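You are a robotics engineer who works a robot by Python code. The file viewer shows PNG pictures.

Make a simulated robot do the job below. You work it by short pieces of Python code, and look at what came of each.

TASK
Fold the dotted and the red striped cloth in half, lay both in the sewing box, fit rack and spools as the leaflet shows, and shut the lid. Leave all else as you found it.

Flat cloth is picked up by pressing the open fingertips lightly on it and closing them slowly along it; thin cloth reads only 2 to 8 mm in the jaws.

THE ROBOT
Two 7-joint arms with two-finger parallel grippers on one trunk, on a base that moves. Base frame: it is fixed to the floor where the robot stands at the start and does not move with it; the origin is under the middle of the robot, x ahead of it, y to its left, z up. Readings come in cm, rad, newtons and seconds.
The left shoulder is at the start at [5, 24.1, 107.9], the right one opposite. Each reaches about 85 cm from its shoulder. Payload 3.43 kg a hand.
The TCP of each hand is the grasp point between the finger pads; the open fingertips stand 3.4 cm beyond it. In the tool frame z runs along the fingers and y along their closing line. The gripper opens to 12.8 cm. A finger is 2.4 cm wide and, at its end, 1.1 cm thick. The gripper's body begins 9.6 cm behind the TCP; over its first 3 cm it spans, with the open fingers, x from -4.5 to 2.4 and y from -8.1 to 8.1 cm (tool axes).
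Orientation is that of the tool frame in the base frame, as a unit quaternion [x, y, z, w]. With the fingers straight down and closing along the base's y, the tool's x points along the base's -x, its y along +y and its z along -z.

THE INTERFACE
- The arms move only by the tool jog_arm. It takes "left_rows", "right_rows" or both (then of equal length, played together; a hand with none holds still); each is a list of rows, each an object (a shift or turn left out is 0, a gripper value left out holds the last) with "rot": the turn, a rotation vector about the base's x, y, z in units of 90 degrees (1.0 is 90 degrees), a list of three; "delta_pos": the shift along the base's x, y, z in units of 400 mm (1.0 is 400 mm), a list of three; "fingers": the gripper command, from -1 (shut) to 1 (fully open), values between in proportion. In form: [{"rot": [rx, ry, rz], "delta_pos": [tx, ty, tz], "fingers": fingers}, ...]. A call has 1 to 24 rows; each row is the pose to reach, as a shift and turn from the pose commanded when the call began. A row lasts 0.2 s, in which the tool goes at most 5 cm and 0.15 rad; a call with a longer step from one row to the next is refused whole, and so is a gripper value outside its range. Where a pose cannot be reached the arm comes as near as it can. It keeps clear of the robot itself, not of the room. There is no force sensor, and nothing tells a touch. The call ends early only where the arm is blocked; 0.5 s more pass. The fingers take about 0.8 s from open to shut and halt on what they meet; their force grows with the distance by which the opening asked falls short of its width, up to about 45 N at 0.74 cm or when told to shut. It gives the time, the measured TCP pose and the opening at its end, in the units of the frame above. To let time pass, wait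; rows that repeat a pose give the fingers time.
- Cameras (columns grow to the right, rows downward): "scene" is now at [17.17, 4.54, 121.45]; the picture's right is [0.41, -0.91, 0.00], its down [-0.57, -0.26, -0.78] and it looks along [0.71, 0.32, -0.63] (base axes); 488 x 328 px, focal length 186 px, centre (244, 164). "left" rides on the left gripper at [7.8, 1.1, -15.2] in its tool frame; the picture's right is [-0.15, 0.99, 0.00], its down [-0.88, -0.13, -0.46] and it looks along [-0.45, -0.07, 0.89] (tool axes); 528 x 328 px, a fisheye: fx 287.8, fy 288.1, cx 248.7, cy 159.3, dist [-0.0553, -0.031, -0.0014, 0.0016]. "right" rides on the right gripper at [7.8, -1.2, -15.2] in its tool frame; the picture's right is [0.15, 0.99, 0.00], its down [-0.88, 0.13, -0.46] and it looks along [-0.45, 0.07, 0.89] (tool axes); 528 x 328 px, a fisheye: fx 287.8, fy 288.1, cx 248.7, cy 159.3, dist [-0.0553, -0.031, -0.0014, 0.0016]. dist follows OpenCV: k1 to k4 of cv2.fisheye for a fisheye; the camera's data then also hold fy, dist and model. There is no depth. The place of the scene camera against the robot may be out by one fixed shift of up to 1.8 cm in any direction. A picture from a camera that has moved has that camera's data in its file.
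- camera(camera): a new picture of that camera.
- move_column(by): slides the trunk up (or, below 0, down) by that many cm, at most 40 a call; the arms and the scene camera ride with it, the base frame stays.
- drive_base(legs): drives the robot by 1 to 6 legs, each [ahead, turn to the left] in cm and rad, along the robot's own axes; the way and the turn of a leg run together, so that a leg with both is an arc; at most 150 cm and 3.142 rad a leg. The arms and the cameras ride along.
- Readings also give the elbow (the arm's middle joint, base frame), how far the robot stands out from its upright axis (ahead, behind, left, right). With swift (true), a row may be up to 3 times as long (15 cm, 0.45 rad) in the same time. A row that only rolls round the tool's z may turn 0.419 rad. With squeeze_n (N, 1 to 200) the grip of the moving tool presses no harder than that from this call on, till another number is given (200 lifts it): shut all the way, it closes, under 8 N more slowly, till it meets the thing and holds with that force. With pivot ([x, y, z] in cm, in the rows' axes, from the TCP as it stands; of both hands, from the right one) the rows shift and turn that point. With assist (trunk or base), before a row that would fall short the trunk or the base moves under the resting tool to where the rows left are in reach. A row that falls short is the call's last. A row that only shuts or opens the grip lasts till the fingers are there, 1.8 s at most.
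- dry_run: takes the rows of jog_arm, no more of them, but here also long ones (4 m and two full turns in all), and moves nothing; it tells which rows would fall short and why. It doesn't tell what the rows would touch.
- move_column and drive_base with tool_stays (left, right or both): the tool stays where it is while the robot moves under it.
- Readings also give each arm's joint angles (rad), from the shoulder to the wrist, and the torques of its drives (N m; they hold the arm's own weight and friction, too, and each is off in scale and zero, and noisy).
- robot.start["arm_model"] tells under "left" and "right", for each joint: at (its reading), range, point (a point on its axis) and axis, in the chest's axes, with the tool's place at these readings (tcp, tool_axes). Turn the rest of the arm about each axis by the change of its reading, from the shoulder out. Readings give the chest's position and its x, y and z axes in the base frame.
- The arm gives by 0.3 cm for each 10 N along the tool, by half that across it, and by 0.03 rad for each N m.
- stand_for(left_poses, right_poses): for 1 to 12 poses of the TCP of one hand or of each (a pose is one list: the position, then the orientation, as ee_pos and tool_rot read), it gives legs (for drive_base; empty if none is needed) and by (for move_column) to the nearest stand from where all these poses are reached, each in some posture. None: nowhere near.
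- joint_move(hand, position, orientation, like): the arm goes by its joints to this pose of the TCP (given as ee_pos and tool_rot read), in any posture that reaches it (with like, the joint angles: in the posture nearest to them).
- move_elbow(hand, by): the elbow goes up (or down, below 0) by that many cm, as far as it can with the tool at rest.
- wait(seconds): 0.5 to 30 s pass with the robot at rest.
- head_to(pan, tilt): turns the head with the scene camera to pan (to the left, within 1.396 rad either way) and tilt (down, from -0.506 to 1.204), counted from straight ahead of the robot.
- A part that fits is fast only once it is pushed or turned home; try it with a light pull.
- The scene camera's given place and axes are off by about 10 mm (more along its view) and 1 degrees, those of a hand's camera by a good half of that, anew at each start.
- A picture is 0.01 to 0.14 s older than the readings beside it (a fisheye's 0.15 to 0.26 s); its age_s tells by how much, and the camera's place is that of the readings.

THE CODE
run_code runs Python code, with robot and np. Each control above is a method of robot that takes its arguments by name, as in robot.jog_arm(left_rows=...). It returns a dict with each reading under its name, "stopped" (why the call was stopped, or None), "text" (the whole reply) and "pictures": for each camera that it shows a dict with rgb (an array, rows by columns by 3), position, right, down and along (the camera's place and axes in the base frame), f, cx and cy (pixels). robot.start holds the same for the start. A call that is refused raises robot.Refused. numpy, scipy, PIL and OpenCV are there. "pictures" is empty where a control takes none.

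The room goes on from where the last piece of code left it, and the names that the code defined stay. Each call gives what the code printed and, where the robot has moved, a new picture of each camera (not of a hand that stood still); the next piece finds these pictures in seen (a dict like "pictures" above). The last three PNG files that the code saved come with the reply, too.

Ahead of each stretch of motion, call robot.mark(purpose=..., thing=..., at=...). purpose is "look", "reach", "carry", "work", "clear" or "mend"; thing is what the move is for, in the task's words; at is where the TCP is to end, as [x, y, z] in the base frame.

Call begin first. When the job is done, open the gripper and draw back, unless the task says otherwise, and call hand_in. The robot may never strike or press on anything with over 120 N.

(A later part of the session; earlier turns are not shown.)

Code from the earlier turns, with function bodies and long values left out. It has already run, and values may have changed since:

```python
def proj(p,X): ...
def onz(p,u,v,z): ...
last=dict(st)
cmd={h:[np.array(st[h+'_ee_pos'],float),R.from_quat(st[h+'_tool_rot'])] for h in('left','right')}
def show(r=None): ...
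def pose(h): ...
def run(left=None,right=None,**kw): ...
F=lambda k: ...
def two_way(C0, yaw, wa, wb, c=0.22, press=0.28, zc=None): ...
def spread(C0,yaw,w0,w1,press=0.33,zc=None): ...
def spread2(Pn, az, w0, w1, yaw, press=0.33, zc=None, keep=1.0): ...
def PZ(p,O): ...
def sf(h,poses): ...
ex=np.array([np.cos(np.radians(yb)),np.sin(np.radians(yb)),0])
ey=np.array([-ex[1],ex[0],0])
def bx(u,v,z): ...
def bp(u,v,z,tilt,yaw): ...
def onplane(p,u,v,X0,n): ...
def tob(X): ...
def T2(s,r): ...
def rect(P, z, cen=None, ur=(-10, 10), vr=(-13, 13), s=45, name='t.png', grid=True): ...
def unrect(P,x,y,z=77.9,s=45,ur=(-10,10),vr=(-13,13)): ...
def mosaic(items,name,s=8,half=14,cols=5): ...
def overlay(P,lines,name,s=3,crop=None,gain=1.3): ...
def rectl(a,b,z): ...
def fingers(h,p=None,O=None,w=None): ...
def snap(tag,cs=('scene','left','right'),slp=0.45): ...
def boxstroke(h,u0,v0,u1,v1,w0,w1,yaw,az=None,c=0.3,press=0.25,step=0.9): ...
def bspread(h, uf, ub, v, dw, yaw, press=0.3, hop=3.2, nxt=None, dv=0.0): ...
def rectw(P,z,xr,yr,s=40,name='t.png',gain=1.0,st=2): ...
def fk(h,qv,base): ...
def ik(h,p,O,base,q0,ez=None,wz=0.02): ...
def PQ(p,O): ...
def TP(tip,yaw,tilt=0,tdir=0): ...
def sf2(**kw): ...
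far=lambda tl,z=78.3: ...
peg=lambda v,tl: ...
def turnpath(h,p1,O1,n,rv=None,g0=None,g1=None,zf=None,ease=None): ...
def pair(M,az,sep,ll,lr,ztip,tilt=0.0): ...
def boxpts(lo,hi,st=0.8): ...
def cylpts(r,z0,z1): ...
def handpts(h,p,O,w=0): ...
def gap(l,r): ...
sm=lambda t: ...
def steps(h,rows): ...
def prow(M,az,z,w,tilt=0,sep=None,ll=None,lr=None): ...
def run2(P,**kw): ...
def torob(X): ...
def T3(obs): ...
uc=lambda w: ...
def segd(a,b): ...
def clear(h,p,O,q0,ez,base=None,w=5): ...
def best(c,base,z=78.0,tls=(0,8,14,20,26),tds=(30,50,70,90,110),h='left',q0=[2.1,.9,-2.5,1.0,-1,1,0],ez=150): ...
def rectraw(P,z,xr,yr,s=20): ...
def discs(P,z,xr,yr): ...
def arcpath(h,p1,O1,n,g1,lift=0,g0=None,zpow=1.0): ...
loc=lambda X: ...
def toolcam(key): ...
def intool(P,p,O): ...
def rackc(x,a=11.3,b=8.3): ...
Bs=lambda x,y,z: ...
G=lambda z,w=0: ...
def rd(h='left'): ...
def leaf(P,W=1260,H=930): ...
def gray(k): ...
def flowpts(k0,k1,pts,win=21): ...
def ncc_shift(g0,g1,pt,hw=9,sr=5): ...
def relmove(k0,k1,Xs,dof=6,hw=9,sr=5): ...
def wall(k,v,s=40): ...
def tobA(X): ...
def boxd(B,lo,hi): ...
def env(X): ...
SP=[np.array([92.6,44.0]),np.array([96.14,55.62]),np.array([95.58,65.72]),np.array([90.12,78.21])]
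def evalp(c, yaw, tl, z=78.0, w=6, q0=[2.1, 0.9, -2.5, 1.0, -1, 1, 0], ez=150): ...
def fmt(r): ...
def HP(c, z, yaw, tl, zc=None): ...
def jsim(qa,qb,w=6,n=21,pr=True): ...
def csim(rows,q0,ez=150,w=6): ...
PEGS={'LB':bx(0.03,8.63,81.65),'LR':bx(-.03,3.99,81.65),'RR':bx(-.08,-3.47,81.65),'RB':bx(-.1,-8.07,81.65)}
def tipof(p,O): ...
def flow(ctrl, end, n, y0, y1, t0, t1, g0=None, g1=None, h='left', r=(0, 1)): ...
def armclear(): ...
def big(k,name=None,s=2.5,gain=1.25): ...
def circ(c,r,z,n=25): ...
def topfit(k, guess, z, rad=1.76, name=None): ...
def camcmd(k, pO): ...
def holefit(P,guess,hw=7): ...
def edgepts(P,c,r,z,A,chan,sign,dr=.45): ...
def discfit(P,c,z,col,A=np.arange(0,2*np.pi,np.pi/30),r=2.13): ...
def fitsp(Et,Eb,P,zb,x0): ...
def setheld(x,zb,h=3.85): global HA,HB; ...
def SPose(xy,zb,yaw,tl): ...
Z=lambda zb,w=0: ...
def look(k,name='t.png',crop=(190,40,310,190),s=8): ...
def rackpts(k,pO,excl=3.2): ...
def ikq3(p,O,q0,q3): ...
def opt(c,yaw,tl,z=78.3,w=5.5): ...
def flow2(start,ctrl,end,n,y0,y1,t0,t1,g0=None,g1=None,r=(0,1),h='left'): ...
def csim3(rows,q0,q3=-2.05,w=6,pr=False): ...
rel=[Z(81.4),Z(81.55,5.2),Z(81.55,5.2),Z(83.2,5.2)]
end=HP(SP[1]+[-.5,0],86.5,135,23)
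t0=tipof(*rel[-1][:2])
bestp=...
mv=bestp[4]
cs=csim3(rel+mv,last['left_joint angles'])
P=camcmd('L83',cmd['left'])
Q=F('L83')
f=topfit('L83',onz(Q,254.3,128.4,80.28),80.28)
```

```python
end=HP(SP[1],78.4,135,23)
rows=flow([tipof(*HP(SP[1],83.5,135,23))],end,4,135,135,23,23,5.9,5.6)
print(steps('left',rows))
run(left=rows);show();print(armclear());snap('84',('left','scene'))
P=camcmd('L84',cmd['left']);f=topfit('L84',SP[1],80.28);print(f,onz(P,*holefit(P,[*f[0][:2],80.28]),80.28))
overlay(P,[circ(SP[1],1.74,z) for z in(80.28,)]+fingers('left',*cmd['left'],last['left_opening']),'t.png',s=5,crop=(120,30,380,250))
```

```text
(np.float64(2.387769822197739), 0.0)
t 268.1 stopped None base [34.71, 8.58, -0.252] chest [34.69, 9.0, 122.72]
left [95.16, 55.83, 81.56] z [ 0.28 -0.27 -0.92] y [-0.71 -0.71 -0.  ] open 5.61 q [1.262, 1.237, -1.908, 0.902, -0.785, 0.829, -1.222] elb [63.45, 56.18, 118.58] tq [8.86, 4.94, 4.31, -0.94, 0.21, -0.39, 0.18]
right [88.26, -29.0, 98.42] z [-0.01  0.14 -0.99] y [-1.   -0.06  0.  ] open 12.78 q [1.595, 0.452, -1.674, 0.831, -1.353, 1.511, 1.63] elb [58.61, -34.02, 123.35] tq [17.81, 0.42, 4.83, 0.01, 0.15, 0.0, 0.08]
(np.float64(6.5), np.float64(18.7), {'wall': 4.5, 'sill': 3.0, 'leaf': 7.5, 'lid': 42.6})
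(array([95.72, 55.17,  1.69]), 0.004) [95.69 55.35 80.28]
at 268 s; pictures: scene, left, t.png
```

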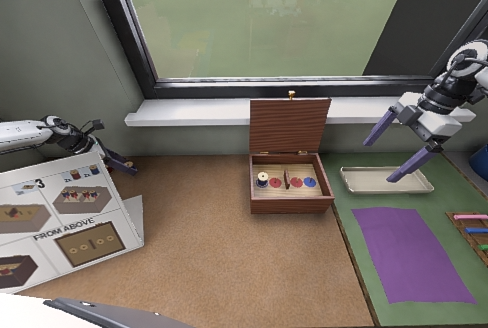

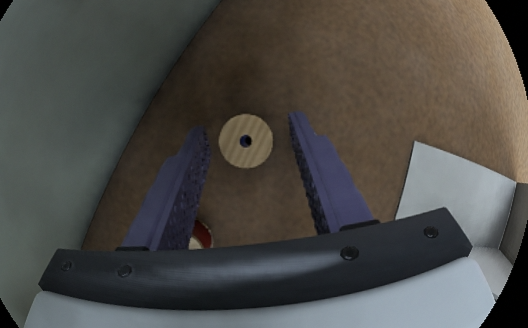

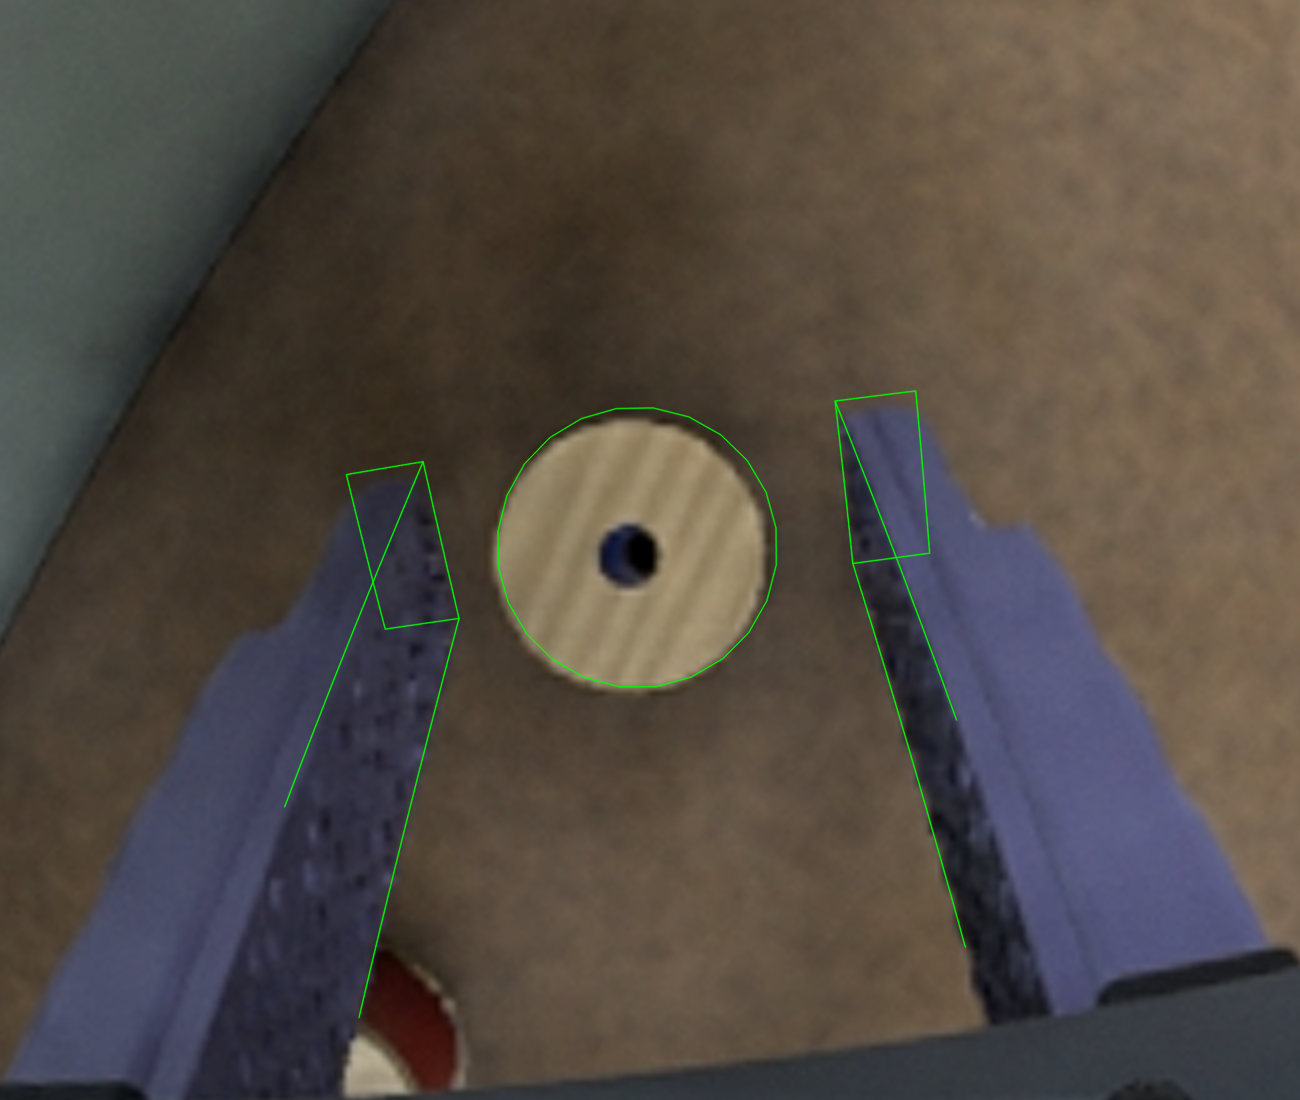

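```python
c=SP[1]+np.array([.71,.71])*.13
e=HP(c,78.2,135,23)
robot.mark(purpose='reach',thing='second blue spool',at=list(map(float,e[0])))
run(left=[(*e,4.3),(*e,0),(*e,0),(*e,0)]);rd();snap('85',('left','scene'))
P=camcmd('L85',cmd['left']);huv=holefit(P,[*c,80.28]);x=onz(P,*huv,80.28);print(huv,x,c)
setheld(x,76.43);print(HB)
overlay(P,[circ(x,1.74,z) for z in(80.28,)]+fingers('left',*cmd['left'],last['left_opening']),'t.png',s=5,crop=(120,30,380,250))
end=SPose(PEGS['RB'],86.8,100,23);t0=tipof(*cmd['left']);bestp=None
for c1 in([-2,1,14],[-3,1.5,16],[-4,2,18],[-2,2,20]):
  for u2 in(2,4,6):
    for z2 in(97,100,103):
        mv=flow([t0+c1,bx(u2,50,z2),bx(-1,15,94),bx(0,-7,95)],end,24,135,100,23,23,r=(.4,1))
        E=[env(handpts('left',r[0],r[1],3.3)) for r in mv[1:14]];m=min(min(e[k] for e in E) for k in('wall','sill','leaf'))
        if bestp is None or m>bestp[0]: bestp=(m,c1,u2,z2,mv)
print(bestp[:4]);mv=bestp[4]
print(csim3(mv,last['left_joint angles'],-1.9,w=3.3,pr=True),steps('left',mv))
print('gap to right hand',min(gap((r[0],r[1],3.3),(*cmd['right'],12.8)) for r in mv[-4:]+[SPose(PEGS['RB'],81,100,23)]))
```

```text
t 269.4 dz [-0.05  0.04  0.14] tipz cmd 78.2 tq [8.52, 5.17, 4.4, -0.97, 0.31, -0.25, 0.05] open 3.26 None
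[246.54 141.87] [95.67 55.43 80.28] [95.78 55.29]
[-1.28 -0.02  4.78]
(np.float64(3.5471050978912495), [-2, 2, 20], 6, 103)
[10.2 59.  80.3] {'wall': 5.0, 'sill': 4.0, 'leaf': 7.7, 'lid': 42.9, 'fore': 7.9, '-e': -0.0, '-reach': -56.0}
[ 9.9 59.  82.7] {'wall': 5.3, 'sill': 6.0, 'leaf': 7.9, 'lid': 43.0, 'fore': 9.4, '-e': -0.0, '-reach': -55.1}
[ 9.6 58.7 85.4] {'wall': 5.6, 'sill': 8.3, 'leaf': 7.0, 'lid': 42.8, 'fore': 11.1, '-e': -0.0, '-reach': -54.0}
[ 9.1 58.  88.3] {'wall': 6.1, 'sill': 6.9, 'leaf': 6.2, 'lid': 42.3, 'fore': 12.9, '-e': -0.0, '-reach': -52.6}
[ 8.5 56.4 91.1] {'wall': 6.8, 'sill': 5.3, 'leaf': 5.5, 'lid': 41.1, 'fore': 14.7, '-e': -0.0, '-reach': -50.8}
[ 7.7 53.8 93.5] {'wall': 7.5, 'sill': 4.6, 'leaf': 4.3, 'lid': 39.3, 'fore': 16.1, '-e': -0.0, '-reach': -48.6}
[ 6.9 50.6 95.1] {'wall': 8.3, 'sill': 5.3, 'leaf': 3.5, 'lid': 36.5, 'fore': 17.2, '-e': -0.0, '-reach': -46.3}
[ 6.1 46.9 96.2] {'wall': 9.1, 'sill': 6.1, 'leaf': 4.3, 'lid': 33.2, 'fore': 18.0, '-e': -0.0, '-reach': -44.0}
[ 5.3 43.  96.8] {'wall': 9.9, 'sill': 6.9, 'leaf': 4.4, 'lid': 29.6, 'fore': 18.4, '-e': -0.0, '-reach': -42.0}
[ 4.6 39.  97.1] {'wall': 10.5, 'sill': 7.6, 'leaf': 6.5, 'lid': 26.0, 'fore': 18.7, '-e': -0.0, '-reach': -40.3}
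[ 3.9 34.9 97.1] {'wall': 11.0, 'sill': 8.2, 'leaf': 8.8, 'lid': 22.6, 'fore': 19.3, '-e': -0.0, '-reach': -39.2}
[ 3.3 30.7 97. ] {'wall': 11.4, 'sill': 8.9, 'leaf': 11.7, 'lid': 19.3, 'fore': 20.0, '-e': -0.0, '-reach': -38.6}
[ 2.7 26.6 96.7] {'wall': 11.7, 'sill': 9.4, 'leaf': 15.0, 'lid': 16.3, 'fore': 20.7, '-e': -0.0, '-reach': -38.4}
[ 2.2 22.4 96.4] {'wall': 12.0, 'sill': 9.9, 'leaf': 18.4, 'lid': 13.0, 'fore': 21.5, '-e': -0.0, '-reach': -38.8}
[ 1.7 18.4 95.9] {'wall': 12.2, 'sill': 10.4, 'leaf': 21.6, 'lid': 10.0, 'fore': 22.2, '-e': -0.0, '-reach': -39.5}
[ 1.2 14.4 95.5] {'wall': 12.4, 'sill': 10.7, 'leaf': 24.6, 'lid': 8.2, 'fore': 22.9, '-e': -0.0, '-reach': -40.7}
[ 0.9 10.5 94.9] {'wall': 12.5, 'sill': 11.0, 'leaf': 27.7, 'lid': 8.0, 'fore': 23.5, '-e': -0.0, '-reach': -42.2}
[ 0.6  6.9 94.4] {'wall': 12.5, 'sill': 11.2, 'leaf': 30.7, 'lid': 8.1, 'fore': 24.2, '-e': -0.0, '-reach': -44.0}
[ 0.3  3.4 93.8] {'wall': 12.6, 'sill': 11.4, 'leaf': 33.5, 'lid': 8.2, 'fore': 24.8, '-e': -0.0, '-reach': -45.9}
[ 0.1  0.2 93.1] {'wall': 12.5, 'sill': 11.5, 'leaf': 36.1, 'lid': 8.2, 'fore': 25.5, '-e': -0.0, '-reach': -47.9}
[ 0.  -2.8 92.3] {'wall': 12.5, 'sill': 11.3, 'leaf': 38.5, 'lid': 7.9, 'fore': 26.5, '-e': -0.0, '-reach': -49.9}
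[-0.  -5.4 91.4] {'wall': 12.4, 'sill': 10.6, 'leaf': 40.5, 'lid': 7.6, 'fore': 27.5, '-e': -0.0, '-reach': -51.9}
[-0.1 -7.5 90.2] {'wall': 12.2, 'sill': 9.9, 'leaf': 42.0, 'lid': 7.2, 'fore': 28.4, '-e': -0.0, '-reach': -53.6}
[-0.  -8.7 88.6] {'wall': 12.1, 'sill': 9.2, 'leaf': 42.6, 'lid': 6.7, 'fore': 28.7, '-e': -0.0, '-reach': -54.9}
({'wall': 5.0, 'sill': 4.0, 'leaf': 3.5, 'lid': 6.7, 'fore': 7.9, '-e': -0.0, '-reach': -56.0}, array([ 1.57,  0.07, -1.9 ,  1.04, -1.31,  0.89, -0.24])) (np.float64(4.176333009260103), 0.04767065657582265)
gap to right hand 9.418475780425073
at 269 s; pictures: scene, left, t.png
```

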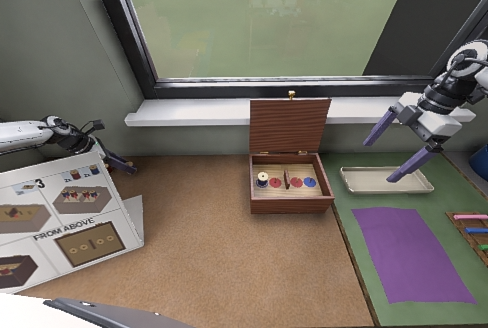

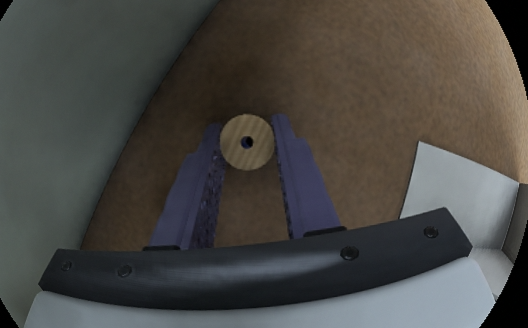

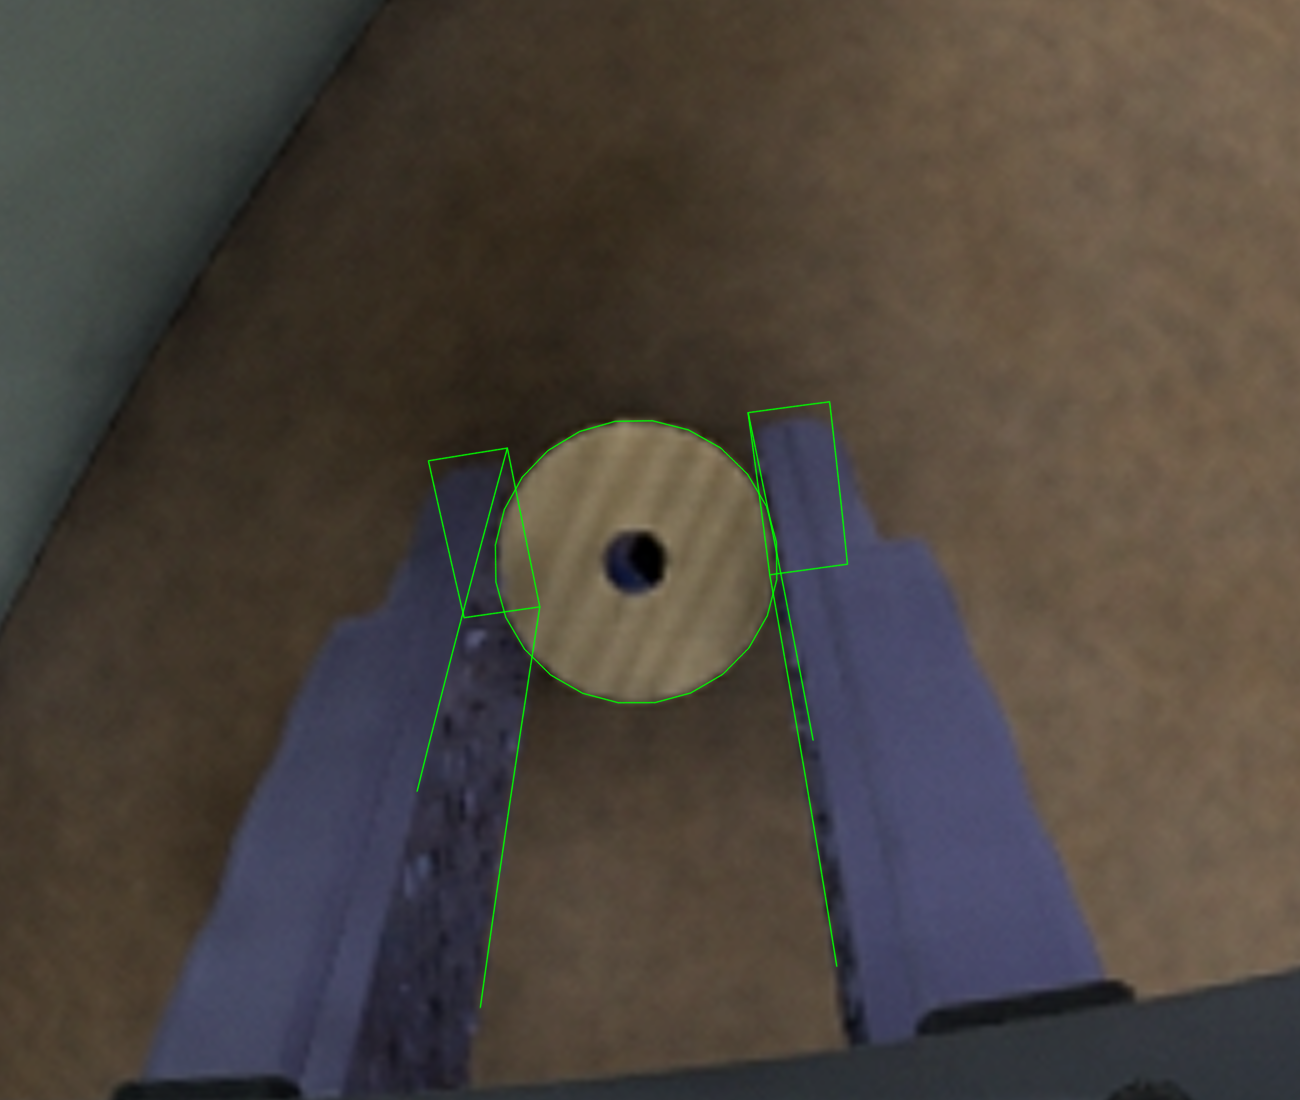

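```python
bestp=None
for c1 in([-2,2,20],[-2,2,23],[-2,3,26]):
  for u2 in(6,7.5,9):
    for z2 in(100,103):
        mv=flow([t0+c1,bx(u2,50,z2),bx(-1,15,93),bx(0,-7,94.5)],end,24,135,100,23,23,r=(.4,1))
        E=[env(handpts('left',r[0],r[1],3.3)) for r in mv[1:14]];m=min(min(e[k] for e in E) for k in('wall','sill','leaf'))
        if bestp is None or m>bestp[0]+.15: bestp=(m,c1,u2,z2,mv)
print(bestp[:4]);mv=bestp[4];print(steps('left',mv));assert steps('left',mv)[0]<5 and bestp[0]>3.4
robot.mark(purpose='carry',thing='second blue spool',at=list(map(float,SPose(PEGS['RB'],81.6,100,23)[0])))
run(left=mv);show();snap('86');look('L86',crop=(170,70,350,250),s=6)
```

```text
(np.float64(4.340626374647881), [-2, 2, 23], 6, 103)
(np.float64(4.219488328522528), 0.04767065657582265)
t 274.7 stopped None base [34.71, 8.58, -0.252] chest [34.61, 8.85, 122.14]
left [89.63, -11.8, 91.8] z [ 0.07 -0.38 -0.92] y [-0.98 -0.17 -0.  ] open 3.26 q [1.513, 0.082, -1.778, 1.045, -1.433, 0.967, -0.215] elb [75.67, 23.94, 119.87] tq [15.86, 0.43, 6.01, 0.44, 0.02, -0.6, 0.09]
right [88.25, -29.01, 98.43] z [-0.01  0.14 -0.99] y [-1.   -0.06  0.  ] open 12.78 q [1.604, 0.452, -1.672, 0.831, -1.351, 1.522, 1.632] elb [58.82, -34.07, 122.85] tq [17.67, 0.5, 5.15, -0.02, 0.2, 0.04, 0.07]
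hole px [246.51 141.91]
at 275 s; pictures: scene, left, t.png
```

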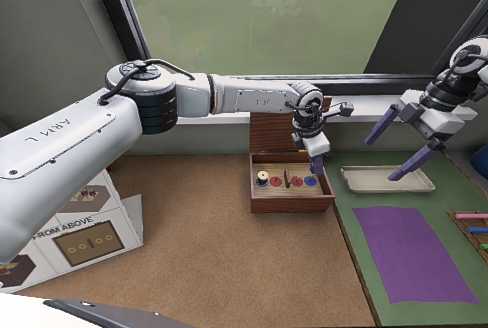

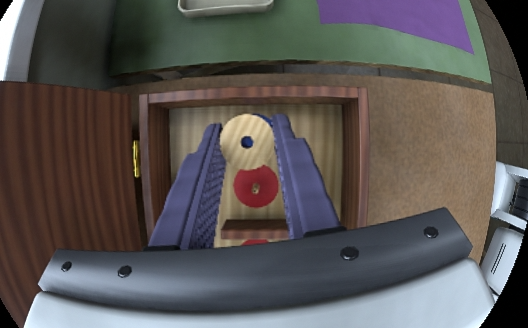

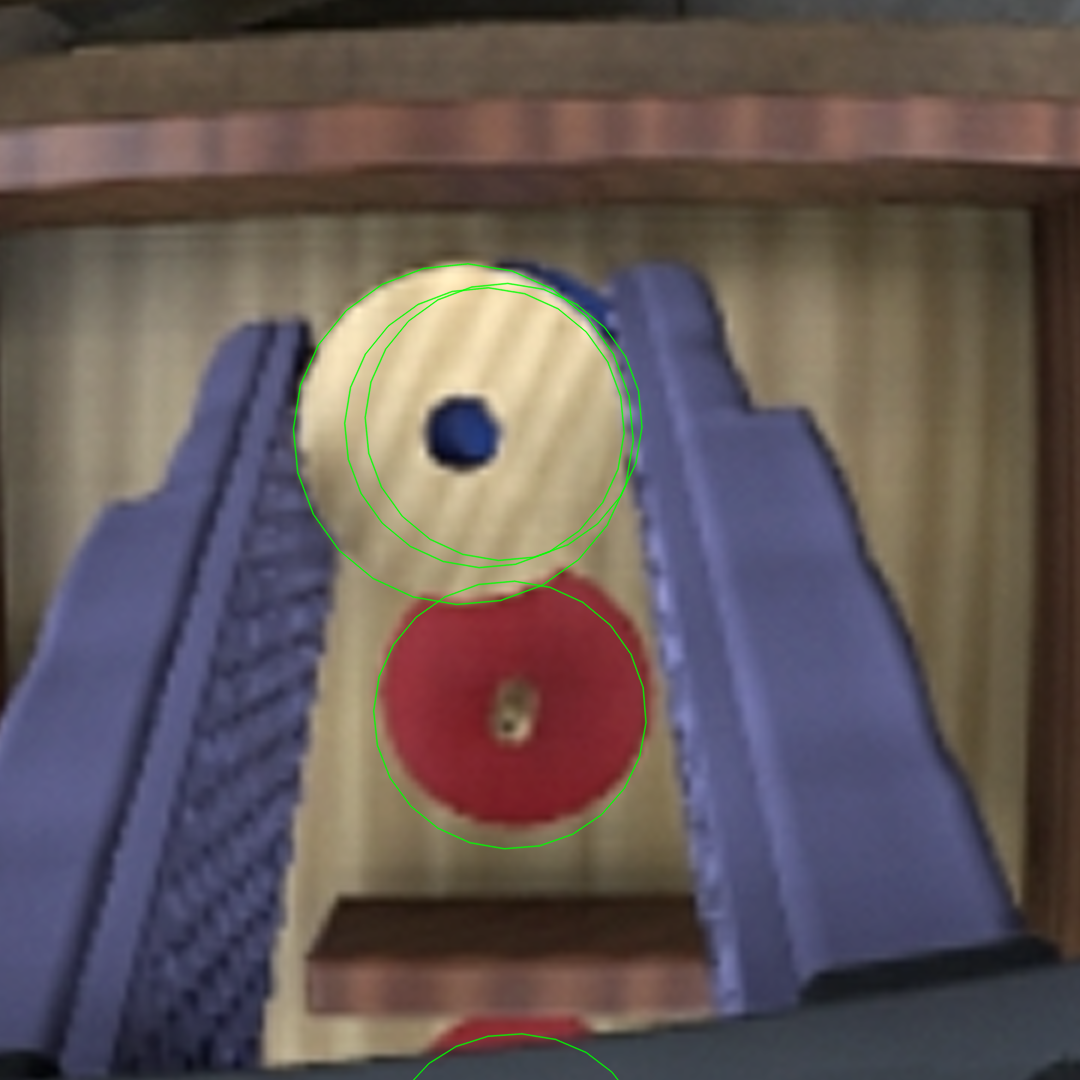

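```python
P=camcmd('L86',cmd['left']);az=np.radians(100)
b=discfit(P,bx(-.15,-3.8,81.6),81.6,'r',az+np.radians(np.arange(-120,121,5)));print(tob([*b[0][:2],0]),b)
a=discfit(P,bx(-.15,-8.4,81.6),81.6,'b',az+np.pi+np.radians(np.arange(-50,-14,3)));print(tob([*a[0][:2],0]),a)
Q=F('L86');b2=discfit(Q,bx(-.15,-3.8,81.6),81.6,'r',az+np.radians(np.arange(-120,121,5)));print(tob([*b2[0][:2],0]))
pp,OO=pose('left');print(np.round(pp-cmd['left'][0],2),np.degrees((OO*cmd['left'][1].inv()).as_rotvec()).round(2))
tg=np.r_[b[0][:2],0]+(PEGS['RB']-PEGS['RR']);print(tob(tg))
tg=tg+.06*ey
Z=lambda zb,w=0:(*SPose(tg,zb,100,23),w)
run(left=[Z(85.6),Z(84.6),Z(84.0),Z(83.4)]);rd();snap('87',('left',));look('L87',crop=(170,70,350,250),s=6)
P=camcmd('L87',cmd['left']);b=discfit(P,bx(-.15,-3.8,81.6),81.6,'r',az+np.radians(np.arange(-60,61,5)));print(tob([*b[0][:2],0]),b)
```

```text
[-0.2  -3.81  0.  ] (array([89.34, -8.18,  2.12]), 0.019)
[-0.19 -8.73  0.  ] (array([ 89.66, -13.09,   0.59]), 0.029)
[-0.14 -3.73  0.  ]
[ 0.07 -0.05  0.1 ] [ 0.24 -0.09  0.04]
[-0.22 -8.41  0.  ]
t 276.0 dz [-0.04  0.16  0.06] tipz cmd 85.17 tq [16.13, 0.3, 5.63, 0.73, 0.06, -0.68, 0.15] open 3.26 None
hole px [246.58 141.87]
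[-0.24 -3.71  0.  ] (array([89.29, -8.08,  2.14]), 0.008)
at 276 s; pictures: scene, left, t.png
```

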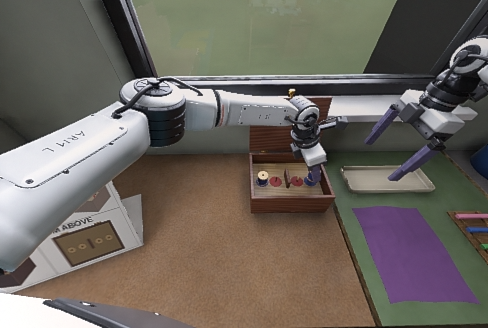

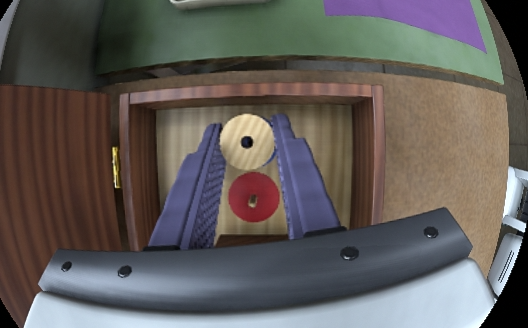

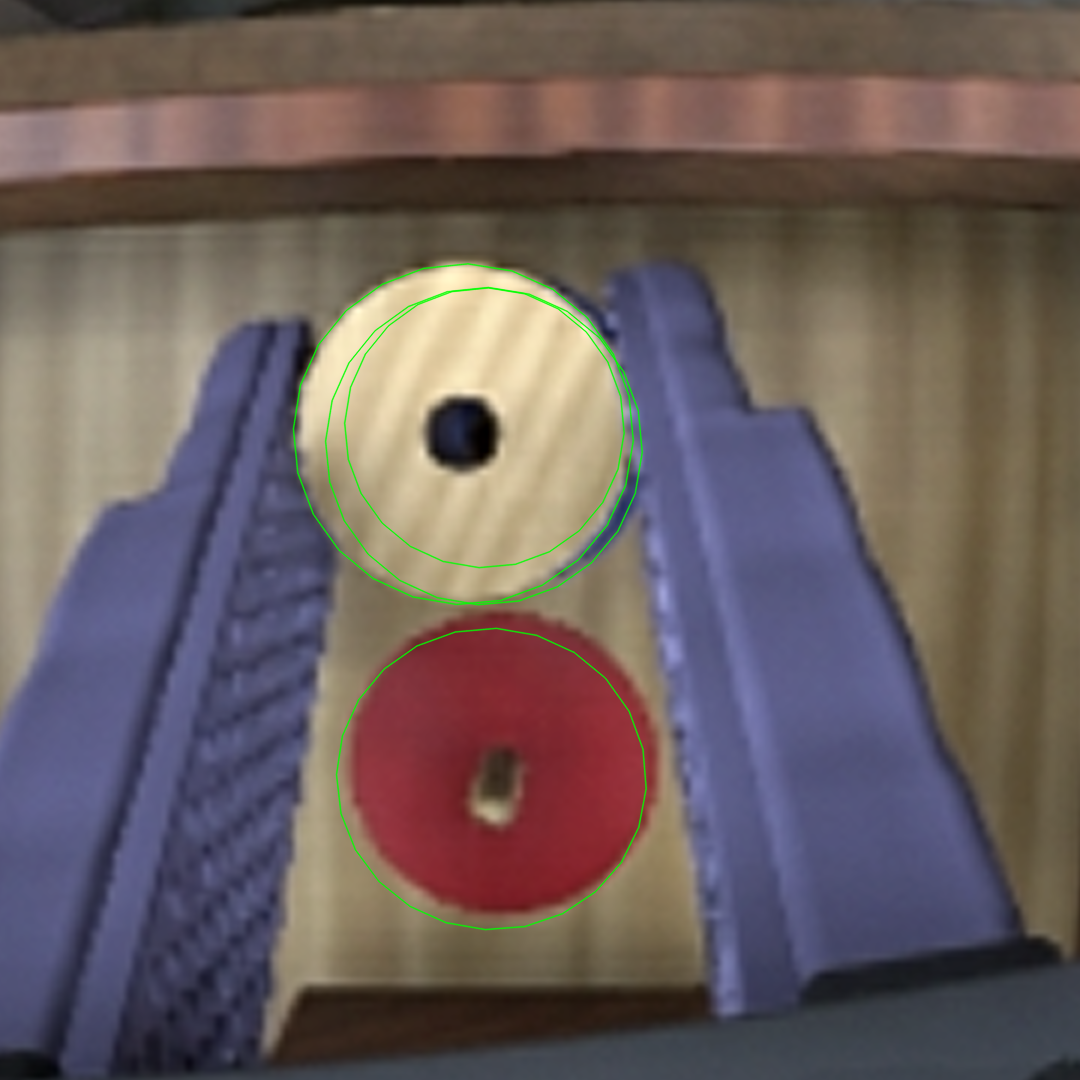

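```python
tg=bx(-.25,-8.31,0)
robot.mark(purpose='work',thing='second blue spool',at=list(map(float,Z(81.6)[0])))
run(left=[Z(82.6),Z(81.8),Z(81.2),Z(80.7)]);rd();snap('88',('left',));look('L88',crop=(170,70,350,250),s=6)
P=camcmd('L88',cmd['left']);b=discfit(P,bx(-.15,-3.8,81.6),80.75,'r',az+np.radians(np.arange(-60,61,5)));print(tob([*b[0][:2],0]),b)
for i in(2,3):
    out=[o for o in(opt(SP[i],y,t,z=78.3) for y in range(135,280,7) for t in(10,12,14,16,18,20,22,24)) if o and o['e']<.1]
    out.sort(key=lambda o:-min(o['fore'][0]-3.4,o['wall'],o['sill'],o['leaf']));print(i)
    for o in out[:8]: print('  ',o)
```

```text
t 277.1 dz [-0.03  0.09  0.71] tipz cmd 82.47 tq [8.82, -0.47, 1.81, 0.1, -0.26, -0.14, 0.05] open 3.26 None
hole px [246.56 141.87]
[-0.27 -3.6   0.  ] (array([89.25, -7.97,  2.13]), 0.012)
2
   {'yaw': 149, 'tl': 16, 'fore': [7.4, 7.9, 8.5], 'q7': -1.26, 'reach': 59.5, 'e': 0.0, 'wall': 4.0, 'sill': 7.8, 'leaf': 9.8}
   {'yaw': 156, 'tl': 16, 'fore': [7.4, 8.0, 8.6], 'q7': -1.08, 'reach': 58.8, 'e': 0.0, 'wall': 3.8, 'sill': 7.9, 'leaf': 9.1}
   {'yaw': 240, 'tl': 18, 'fore': [7.3, 7.9, 8.7], 'q7': 1.22, 'reach': 55.4, 'e': 0.0, 'wall': 3.7, 'sill': 4.9, 'leaf': 7.2}
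   {'yaw': 149, 'tl': 18, 'fore': [7.1, 7.7, 8.2], 'q7': -1.3, 'reach': 59.4, 'e': 0.0, 'wall': 4.5, 'sill': 8.3, 'leaf': 9.2}
   {'yaw': 156, 'tl': 18, 'fore': [7.1, 7.6, 8.3], 'q7': -1.12, 'reach': 58.5, 'e': 0.0, 'wall': 4.3, 'sill': 8.4, 'leaf': 8.4}
   {'yaw': 247, 'tl': 20, 'fore': [7.1, 7.8, 8.6], 'q7': 1.41, 'reach': 55.4, 'e': 0.0, 'wall': 3.7, 'sill': 4.0, 'leaf': 7.2}
   {'yaw': 163, 'tl': 16, 'fore': [7.4, 7.9, 8.6], 'q7': -0.89, 'reach': 58.0, 'e': 0.0, 'wall': 3.6, 'sill': 8.2, 'leaf': 8.4}
   {'yaw': 163, 'tl': 18, 'fore': [7.0, 7.6, 8.2], 'q7': -0.92, 'reach': 57.7, 'e': 0.0, 'wall': 4.2, 'sill': 8.6, 'leaf': 7.7}
3
   {'yaw': 233, 'tl': 18, 'fore': [6.7, 7.1, 7.5], 'q7': 0.35, 'reach': 59.9, 'e': 0.0, 'wall': 7.1, 'sill': 19.0, 'leaf': 8.1}
   {'yaw': 247, 'tl': 20, 'fore': [6.7, 7.2, 7.7], 'q7': 0.75, 'reach': 59.7, 'e': 0.0, 'wall': 7.3, 'sill': 17.8, 'leaf': 8.6}
   {'yaw': 226, 'tl': 18, 'fore': [6.6, 7.0, 7.4], 'q7': 0.17, 'reach': 59.8, 'e': 0.0, 'wall': 6.9, 'sill': 19.7, 'leaf': 7.7}
   {'yaw': 240, 'tl': 20, 'fore': [6.6, 7.1, 7.6], 'q7': 0.61, 'reach': 59.4, 'e': 0.0, 'wall': 7.7, 'sill': 18.2, 'leaf': 7.9}
   {'yaw': 254, 'tl': 22, 'fore': [6.6, 7.1, 7.6], 'q7': 0.97, 'reach': 59.6, 'e': 0.0, 'wall': 6.9, 'sill': 16.6, 'leaf': 8.8}
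   {'yaw': 233, 'tl': 20, 'fore': [6.5, 6.9, 7.4], 'q7': 0.44, 'reach': 59.2, 'e': 0.0, 'wall': 7.5, 'sill': 18.8, 'leaf': 7.2}
   {'yaw': 247, 'tl': 22, 'fore': [6.5, 7.0, 7.5], 'q7': 0.86, 'reach': 59.1, 'e': 0.0, 'wall': 7.5, 'sill': 17.5, 'leaf': 7.8}
   {'yaw': 261, 'tl': 24, 'fore': [6.5, 7.0, 7.5], 'q7': 1.15, 'reach': 59.8, 'e': 0.0, 'wall': 6.5, 'sill': 15.0, 'leaf': 9.3}
at 277 s; pictures: scene, left, t.png
```

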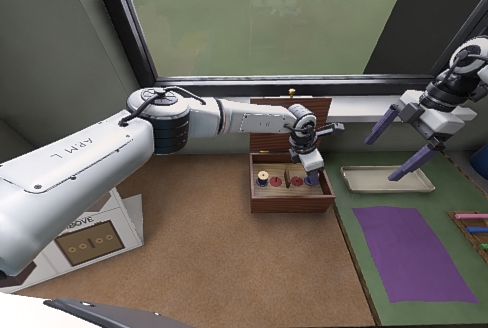

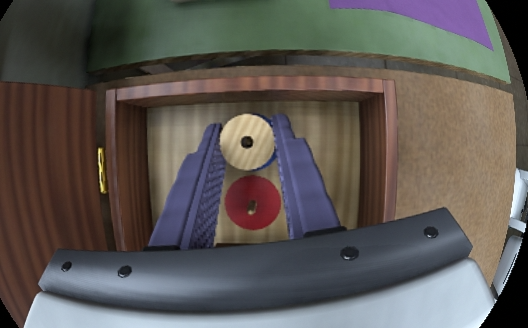

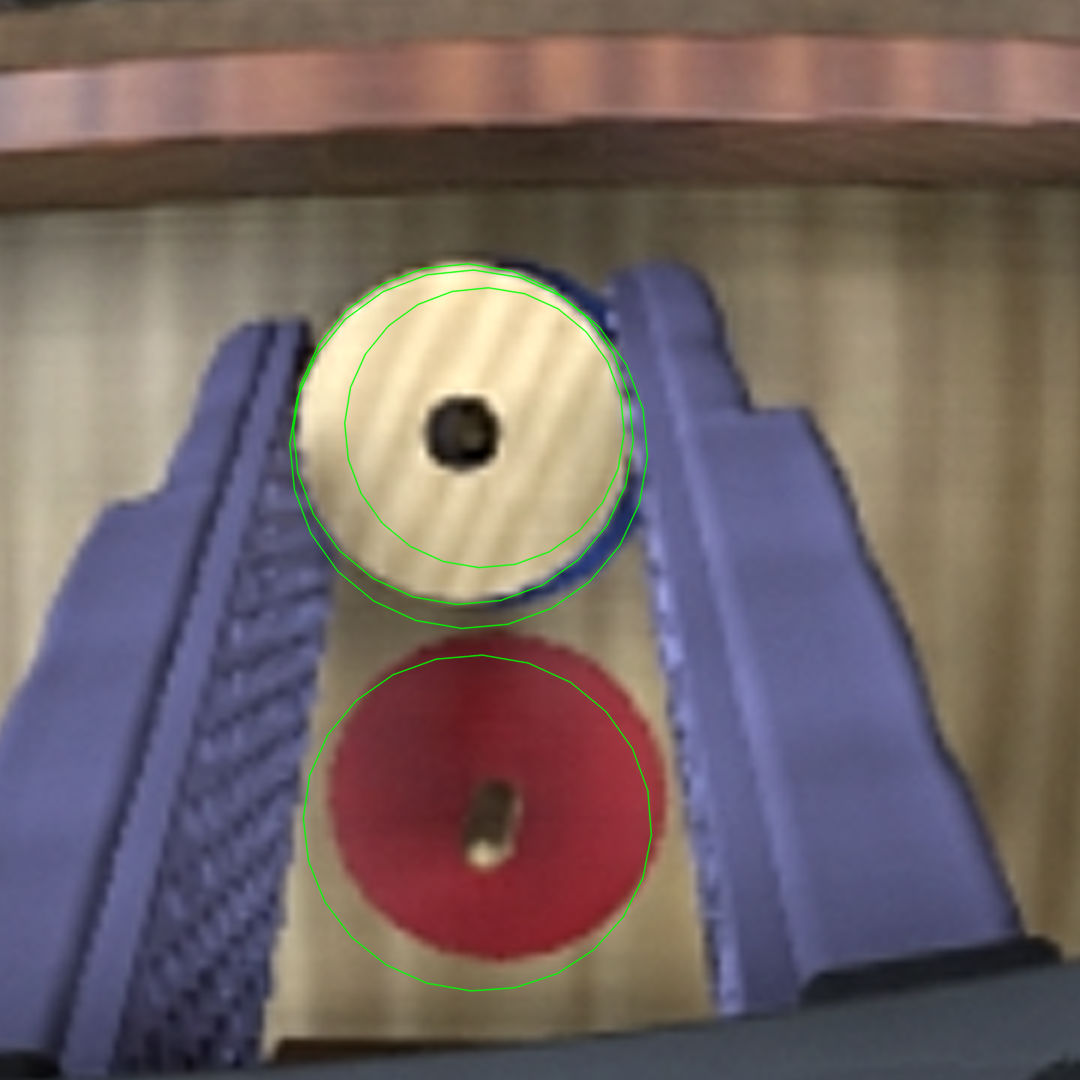

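```python
rel=[Z(81.3),Z(81.5,5.2),Z(81.5,5.2),Z(83.2,5.2)]
end=HP(SP[2]+[-.5,-.3],86.8,156,17);t0=tipof(*rel[-1][:2]);bestp=None
for u2 in(4,5.5,7):
  for z2 in(101,104,107):
    for c3 in([-1.5,0,12],[-3,0,14],[-1,0,16]):
        mv=flow2(rel[-1],[t0+[0,1.5,11],bx(0,18,94),bx(u2,50,z2),tipof(*end)+c3],end,24,100,156,23,17,5.2,6.0,r=(.1,.95))
        E=[env(handpts('left',r[0],r[1],r[2])) for r in mv[11:]];m=min(min(e[k] for e in E) for k in('wall','sill','leaf'))
        if steps('left',rel+mv)[0]<4.95 and(bestp is None or m>bestp[0]+.12): bestp=(m,u2,z2,c3,mv)
print(bestp[:4]);mv=bestp[4]
cs=csim3(rel+mv,last['left_joint angles'],-1.85,pr=True);print(cs,steps('left',rel+mv))
```

```text
(np.float64(4.552990045641398), 4, 101, [-1, 0, 16])
[-0.2 -9.  83.1] {'wall': 12.3, 'sill': 8.7, 'leaf': 41.7, 'lid': 5.3, 'fore': 27.1, '-e': -0.0, '-reach': -56.1}
[-0.2 -9.  83.3] {'wall': 12.3, 'sill': 8.7, 'leaf': 41.7, 'lid': 5.7, 'fore': 27.1, '-e': -0.0, '-reach': -56.0}
[-0.2 -9.  83.3] {'wall': 12.3, 'sill': 8.7, 'leaf': 41.7, 'lid': 5.7, 'fore': 27.1, '-e': -0.0, '-reach': -56.0}
[-0.2 -9.  85. ] {'wall': 12.3, 'sill': 8.7, 'leaf': 42.0, 'lid': 6.0, 'fore': 27.4, '-e': -0.0, '-reach': -55.6}
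[-0.2 -8.2 87. ] {'wall': 12.2, 'sill': 8.9, 'leaf': 41.8, 'lid': 6.4, 'fore': 27.2, '-e': -0.0, '-reach': -54.8}
[-0.1 -6.5 89. ] {'wall': 12.2, 'sill': 9.3, 'leaf': 40.7, 'lid': 6.8, 'fore': 26.5, '-e': -0.0, '-reach': -53.4}
[-0.1 -4.1 90.5] {'wall': 12.2, 'sill': 9.9, 'leaf': 38.9, 'lid': 7.0, 'fore': 25.6, '-e': -0.0, '-reach': -51.5}
[ 0.1 -1.1 91.7] {'wall': 12.2, 'sill': 10.5, 'leaf': 36.8, 'lid': 7.2, 'fore': 24.6, '-e': -0.0, '-reach': -49.5}
[ 0.2  2.3 92.7] {'wall': 12.2, 'sill': 10.4, 'leaf': 34.3, 'lid': 7.2, 'fore': 23.7, '-e': -0.0, '-reach': -47.4}
[ 0.4  5.9 93.5] {'wall': 12.1, 'sill': 10.2, 'leaf': 31.4, 'lid': 7.1, 'fore': 23.2, '-e': -0.0, '-reach': -45.4}
[ 0.7  9.8 94.3] {'wall': 12.1, 'sill': 10.0, 'leaf': 28.4, 'lid': 7.0, 'fore': 22.8, '-e': -0.0, '-reach': -43.5}
[ 1.  13.8 95. ] {'wall': 12.0, 'sill': 9.8, 'leaf': 25.2, 'lid': 7.2, 'fore': 22.3, '-e': -0.0, '-reach': -41.9}
[ 1.3 18.  95.6] {'wall': 11.8, 'sill': 9.5, 'leaf': 22.2, 'lid': 9.4, 'fore': 21.8, '-e': -0.0, '-reach': -40.5}
[ 1.7 22.3 96.2] {'wall': 11.7, 'sill': 9.3, 'leaf': 19.0, 'lid': 12.8, 'fore': 21.4, '-e': -0.0, '-reach': -39.6}
[ 2.2 26.7 96.7] {'wall': 11.5, 'sill': 8.9, 'leaf': 15.4, 'lid': 16.7, 'fore': 20.9, '-e': -0.0, '-reach': -39.2}
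[ 2.6 31.1 97.2] {'wall': 11.3, 'sill': 8.4, 'leaf': 12.0, 'lid': 20.2, 'fore': 20.4, '-e': -0.0, '-reach': -39.2}
[ 3.2 35.5 97.6] {'wall': 11.0, 'sill': 8.0, 'leaf': 9.1, 'lid': 23.4, 'fore': 20.1, '-e': -0.0, '-reach': -39.7}
[ 3.7 39.9 98. ] {'wall': 10.7, 'sill': 7.5, 'leaf': 7.0, 'lid': 26.9, 'fore': 20.1, '-e': -0.0, '-reach': -40.6}
[ 4.3 44.2 98.2] {'wall': 10.4, 'sill': 7.0, 'leaf': 5.9, 'lid': 30.5, 'fore': 20.2, '-e': -0.0, '-reach': -42.0}
[ 4.9 48.4 98.3] {'wall': 9.9, 'sill': 6.5, 'leaf': 4.9, 'lid': 34.1, 'fore': 20.2, '-e': -0.0, '-reach': -43.6}
[ 5.6 52.4 98.2] {'wall': 9.1, 'sill': 5.9, 'leaf': 5.1, 'lid': 37.7, 'fore': 20.0, '-e': -0.0, '-reach': -45.5}
[ 6.2 56.3 97.8] {'wall': 8.2, 'sill': 6.4, 'leaf': 6.9, 'lid': 41.2, 'fore': 19.7, '-e': -0.0, '-reach': -47.6}
[ 7.  59.9 97.1] {'wall': 7.4, 'sill': 8.4, 'leaf': 7.5, 'lid': 44.5, 'fore': 19.2, '-e': -0.0, '-reach': -49.7}
[ 7.6 63.1 95.8] {'wall': 6.5, 'sill': 9.4, 'leaf': 8.1, 'lid': 47.3, 'fore': 18.4, '-e': -0.0, '-reach': -51.7}
[ 8.3 65.5 93.9] {'wall': 5.7, 'sill': 10.1, 'leaf': 8.8, 'lid': 49.3, 'fore': 17.3, '-e': -0.0, '-reach': -53.5}
[ 8.8 67.1 91.5] {'wall': 5.1, 'sill': 11.1, 'leaf': 9.3, 'lid': 50.4, 'fore': 15.8, '-e': -0.0, '-reach': -54.7}
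[ 9.1 67.7 89. ] {'wall': 4.7, 'sill': 11.7, 'leaf': 9.3, 'lid': 50.8, 'fore': 14.3, '-e': -0.0, '-reach': -55.4}
[ 9.2 67.9 86.8] {'wall': 4.6, 'sill': 11.8, 'leaf': 9.2, 'lid': 50.8, 'fore': 12.8, '-e': -0.0, '-reach': -56.0}
({'wall': 4.6, 'sill': 5.9, 'leaf': 4.9, 'lid': 5.3, 'fore': 12.8, '-e': -0.0, '-reach': -56.1}, array([ 1.49,  1.41, -1.85,  0.96, -1.16,  1.04, -0.73])) (np.float64(4.404010966926312), 0.054192081069346976)
at 277 s; pictures: none, as the robot has not moved
```

```python
robot.mark(purpose='clear',thing='second blue spool',at=list(map(float,rel[-1][0])))
run(left=rel)
robot.mark(purpose='reach',thing='red spool',at=list(map(float,HP(SP[2],78.2,156,17)[0])))
run(left=mv);show();print(armclear());snap('89')
P=F('L89')
overlay(P,[circ(c,1.74,80.28) for c in SP[2:]]+[[bx(18.6,20,76.43),bx(18.6,90,76.43)]],'t.png',s=3)
f=topfit('L89',SP[2],80.28);print(f)
P=camcmd('L89',cmd['left']);print(onz(P,*holefit(P,proj(F('L89'),[*f[0][:2],80.28]),6),80.28))
```

```text
t 283.5 stopped None base [34.71, 8.58, -0.252] chest [34.68, 8.97, 122.64]
left [93.58, 64.44, 90.05] z [ 0.26 -0.11 -0.96] y [-0.41 -0.91 -0.  ] open 5.97 q [1.477, 1.398, -1.847, 0.953, -1.168, 1.035, -0.726] elb [59.36, 58.69, 121.38] tq [6.58, 2.47, 5.28, -0.43, 0.14, -0.45, 0.16]
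right [88.27, -28.89, 98.3] z [-0.01  0.14 -0.99] y [-1.   -0.06  0.  ] open 12.78 q [1.595, 0.452, -1.674, 0.831, -1.353, 1.513, 1.63] elb [58.54, -34.3, 123.16] tq [18.01, 0.25, 4.92, 0.25, 0.15, -0.01, 0.07]
(np.float64(12.7), np.float64(22.5), {'wall': 4.4, 'sill': 11.7, 'leaf': 9.3, 'lid': 50.8})
(array([94.74, 64.25,  1.71]), 0.007)
[94.59 64.36 80.28]
at 283 s; pictures: scene, left, t.png
```

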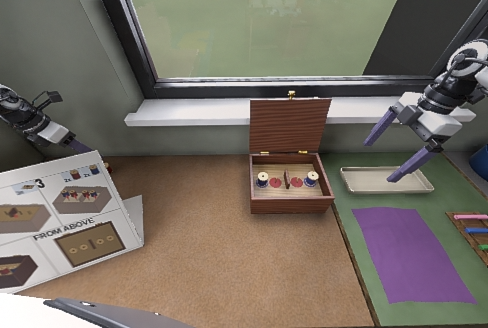

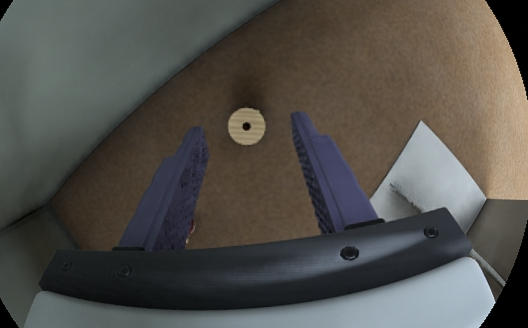

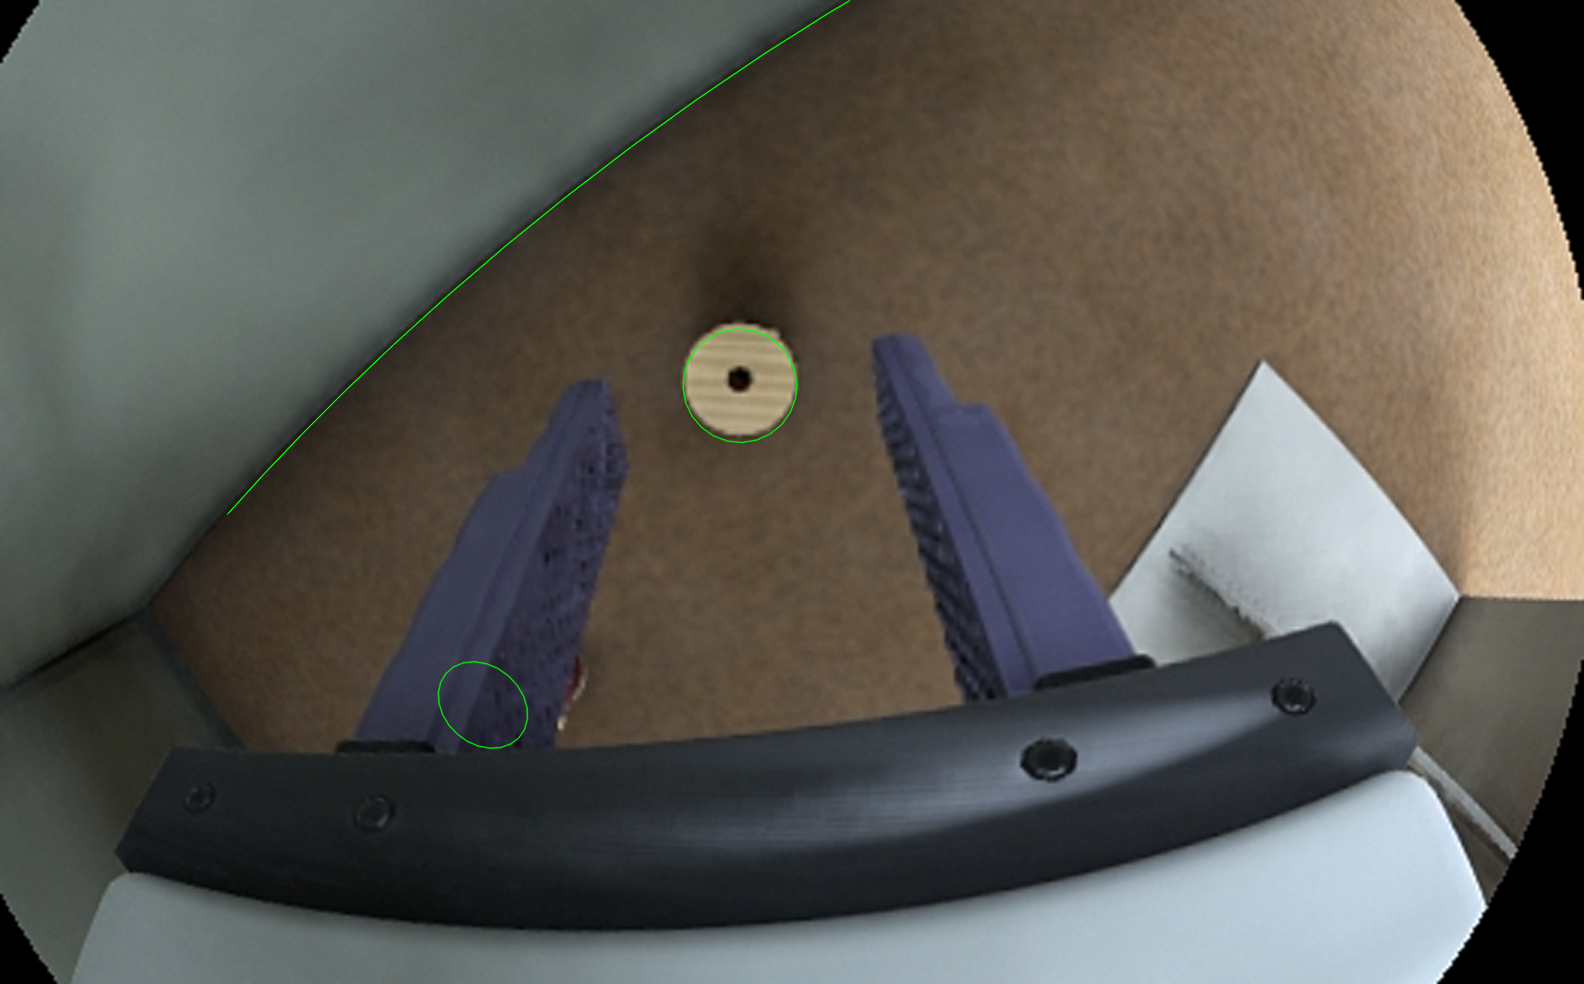

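```python
SP[2]=np.array([94.64,64.33]);c=SP[2]+np.array([.41,.91])*.15
e=HP(c,78.2,156,17)
print(csim3([(*e,5.6)],last['left_joint angles'],-1.8))
rows=flow([tipof(*HP(c,83.5,156,17))],e,4,156,156,17,17,6.0,5.6)
run(left=rows+[(*e,4.6),(*e,0),(*e,0),(*e,0)]);rd();print(armclear());snap('90',('left','scene'))
P=camcmd('L90',cmd['left']);huv=holefit(P,[*c,80.28]);x=onz(P,*huv,80.28);print(huv,x,c)
setheld(x,76.43);print(HB)
overlay(P,[circ(x,1.74,z) for z in(80.28,76.43)]+fingers('left',*cmd['left'],last['left_opening']),'t.png',s=5,crop=(120,30,380,250))
def plancarry(end,y0,y1,tl,n=24,c1s=([-1,0,20],[-2,1,23],[-1,-1,26]),u2s=(3,4.5,6),z2s=(101,104),vmid=52):
    t0=tipof(*cmd['left']);ve=tob(tipof(*end))[1];bestp=None
    for c1 in c1s:
      for u2 in u2s:
        for z2 in z2s:
            mv=flow([t0+c1,bx(u2,vmid,z2),bx(-.5,ve+24,93),bx(0,ve+1.5,94.5)],end,n,y0,y1,tl,tl,r=(.25,1))
            E=[env(handpts('left',r[0],r[1],3.3)) for r in mv[1:int(n*.65)]];m=min(min(e[k] for e in E) for k in('wall','sill','leaf'))
            if steps('left',mv)[0]<4.95 and steps('left',mv)[1]<.149 and(bestp is None or m>bestp[0]+.15): bestp=(m,c1,u2,z2,mv)
    print(bestp[:4],steps('left',bestp[4]));return bestp[4]
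mv=plancarry(SPose(PEGS['RR']-.15*ex-.25*ey,86.8,98,17),156,98,17)
print(csim3(mv,last['left_joint angles'],-1.8,w=3.3))
```

```text
({'wall': 3.9, 'sill': 8.2, 'leaf': 8.9, 'lid': 51.0, 'fore': 7.0, '-e': -0.0, '-reach': -58.8}, array([ 1.17,  1.23, -1.8 ,  0.69, -0.89,  0.9 , -0.94]))
t 286.3 dz [ 0.11 -0.11  0.11] tipz cmd 78.2 tq [7.8, 5.7, 3.29, -1.58, 0.19, -0.25, 0.12] open 3.24 None
(np.float64(6.9), np.float64(17.8), {'wall': 3.7, 'sill': 7.9, 'leaf': 9.0, 'lid': 50.9})
[246.74 143.39] [94.55 64.57 80.28] [94.7  64.47]
[-1.02 -0.03  4.94]
(np.float64(4.263770102489513), [-1, 0, 20], 3, 104) (np.float64(4.322507413543533), 0.06318139775052208)
({'wall': 4.0, 'sill': 7.0, 'leaf': 4.7, 'lid': 6.7, 'fore': 8.5, '-e': -0.0, '-reach': -58.0}, array([ 1.54,  0.15, -1.8 ,  1.12, -1.42,  1.06, -0.24]))
at 286 s; pictures: scene, left, t.png
```

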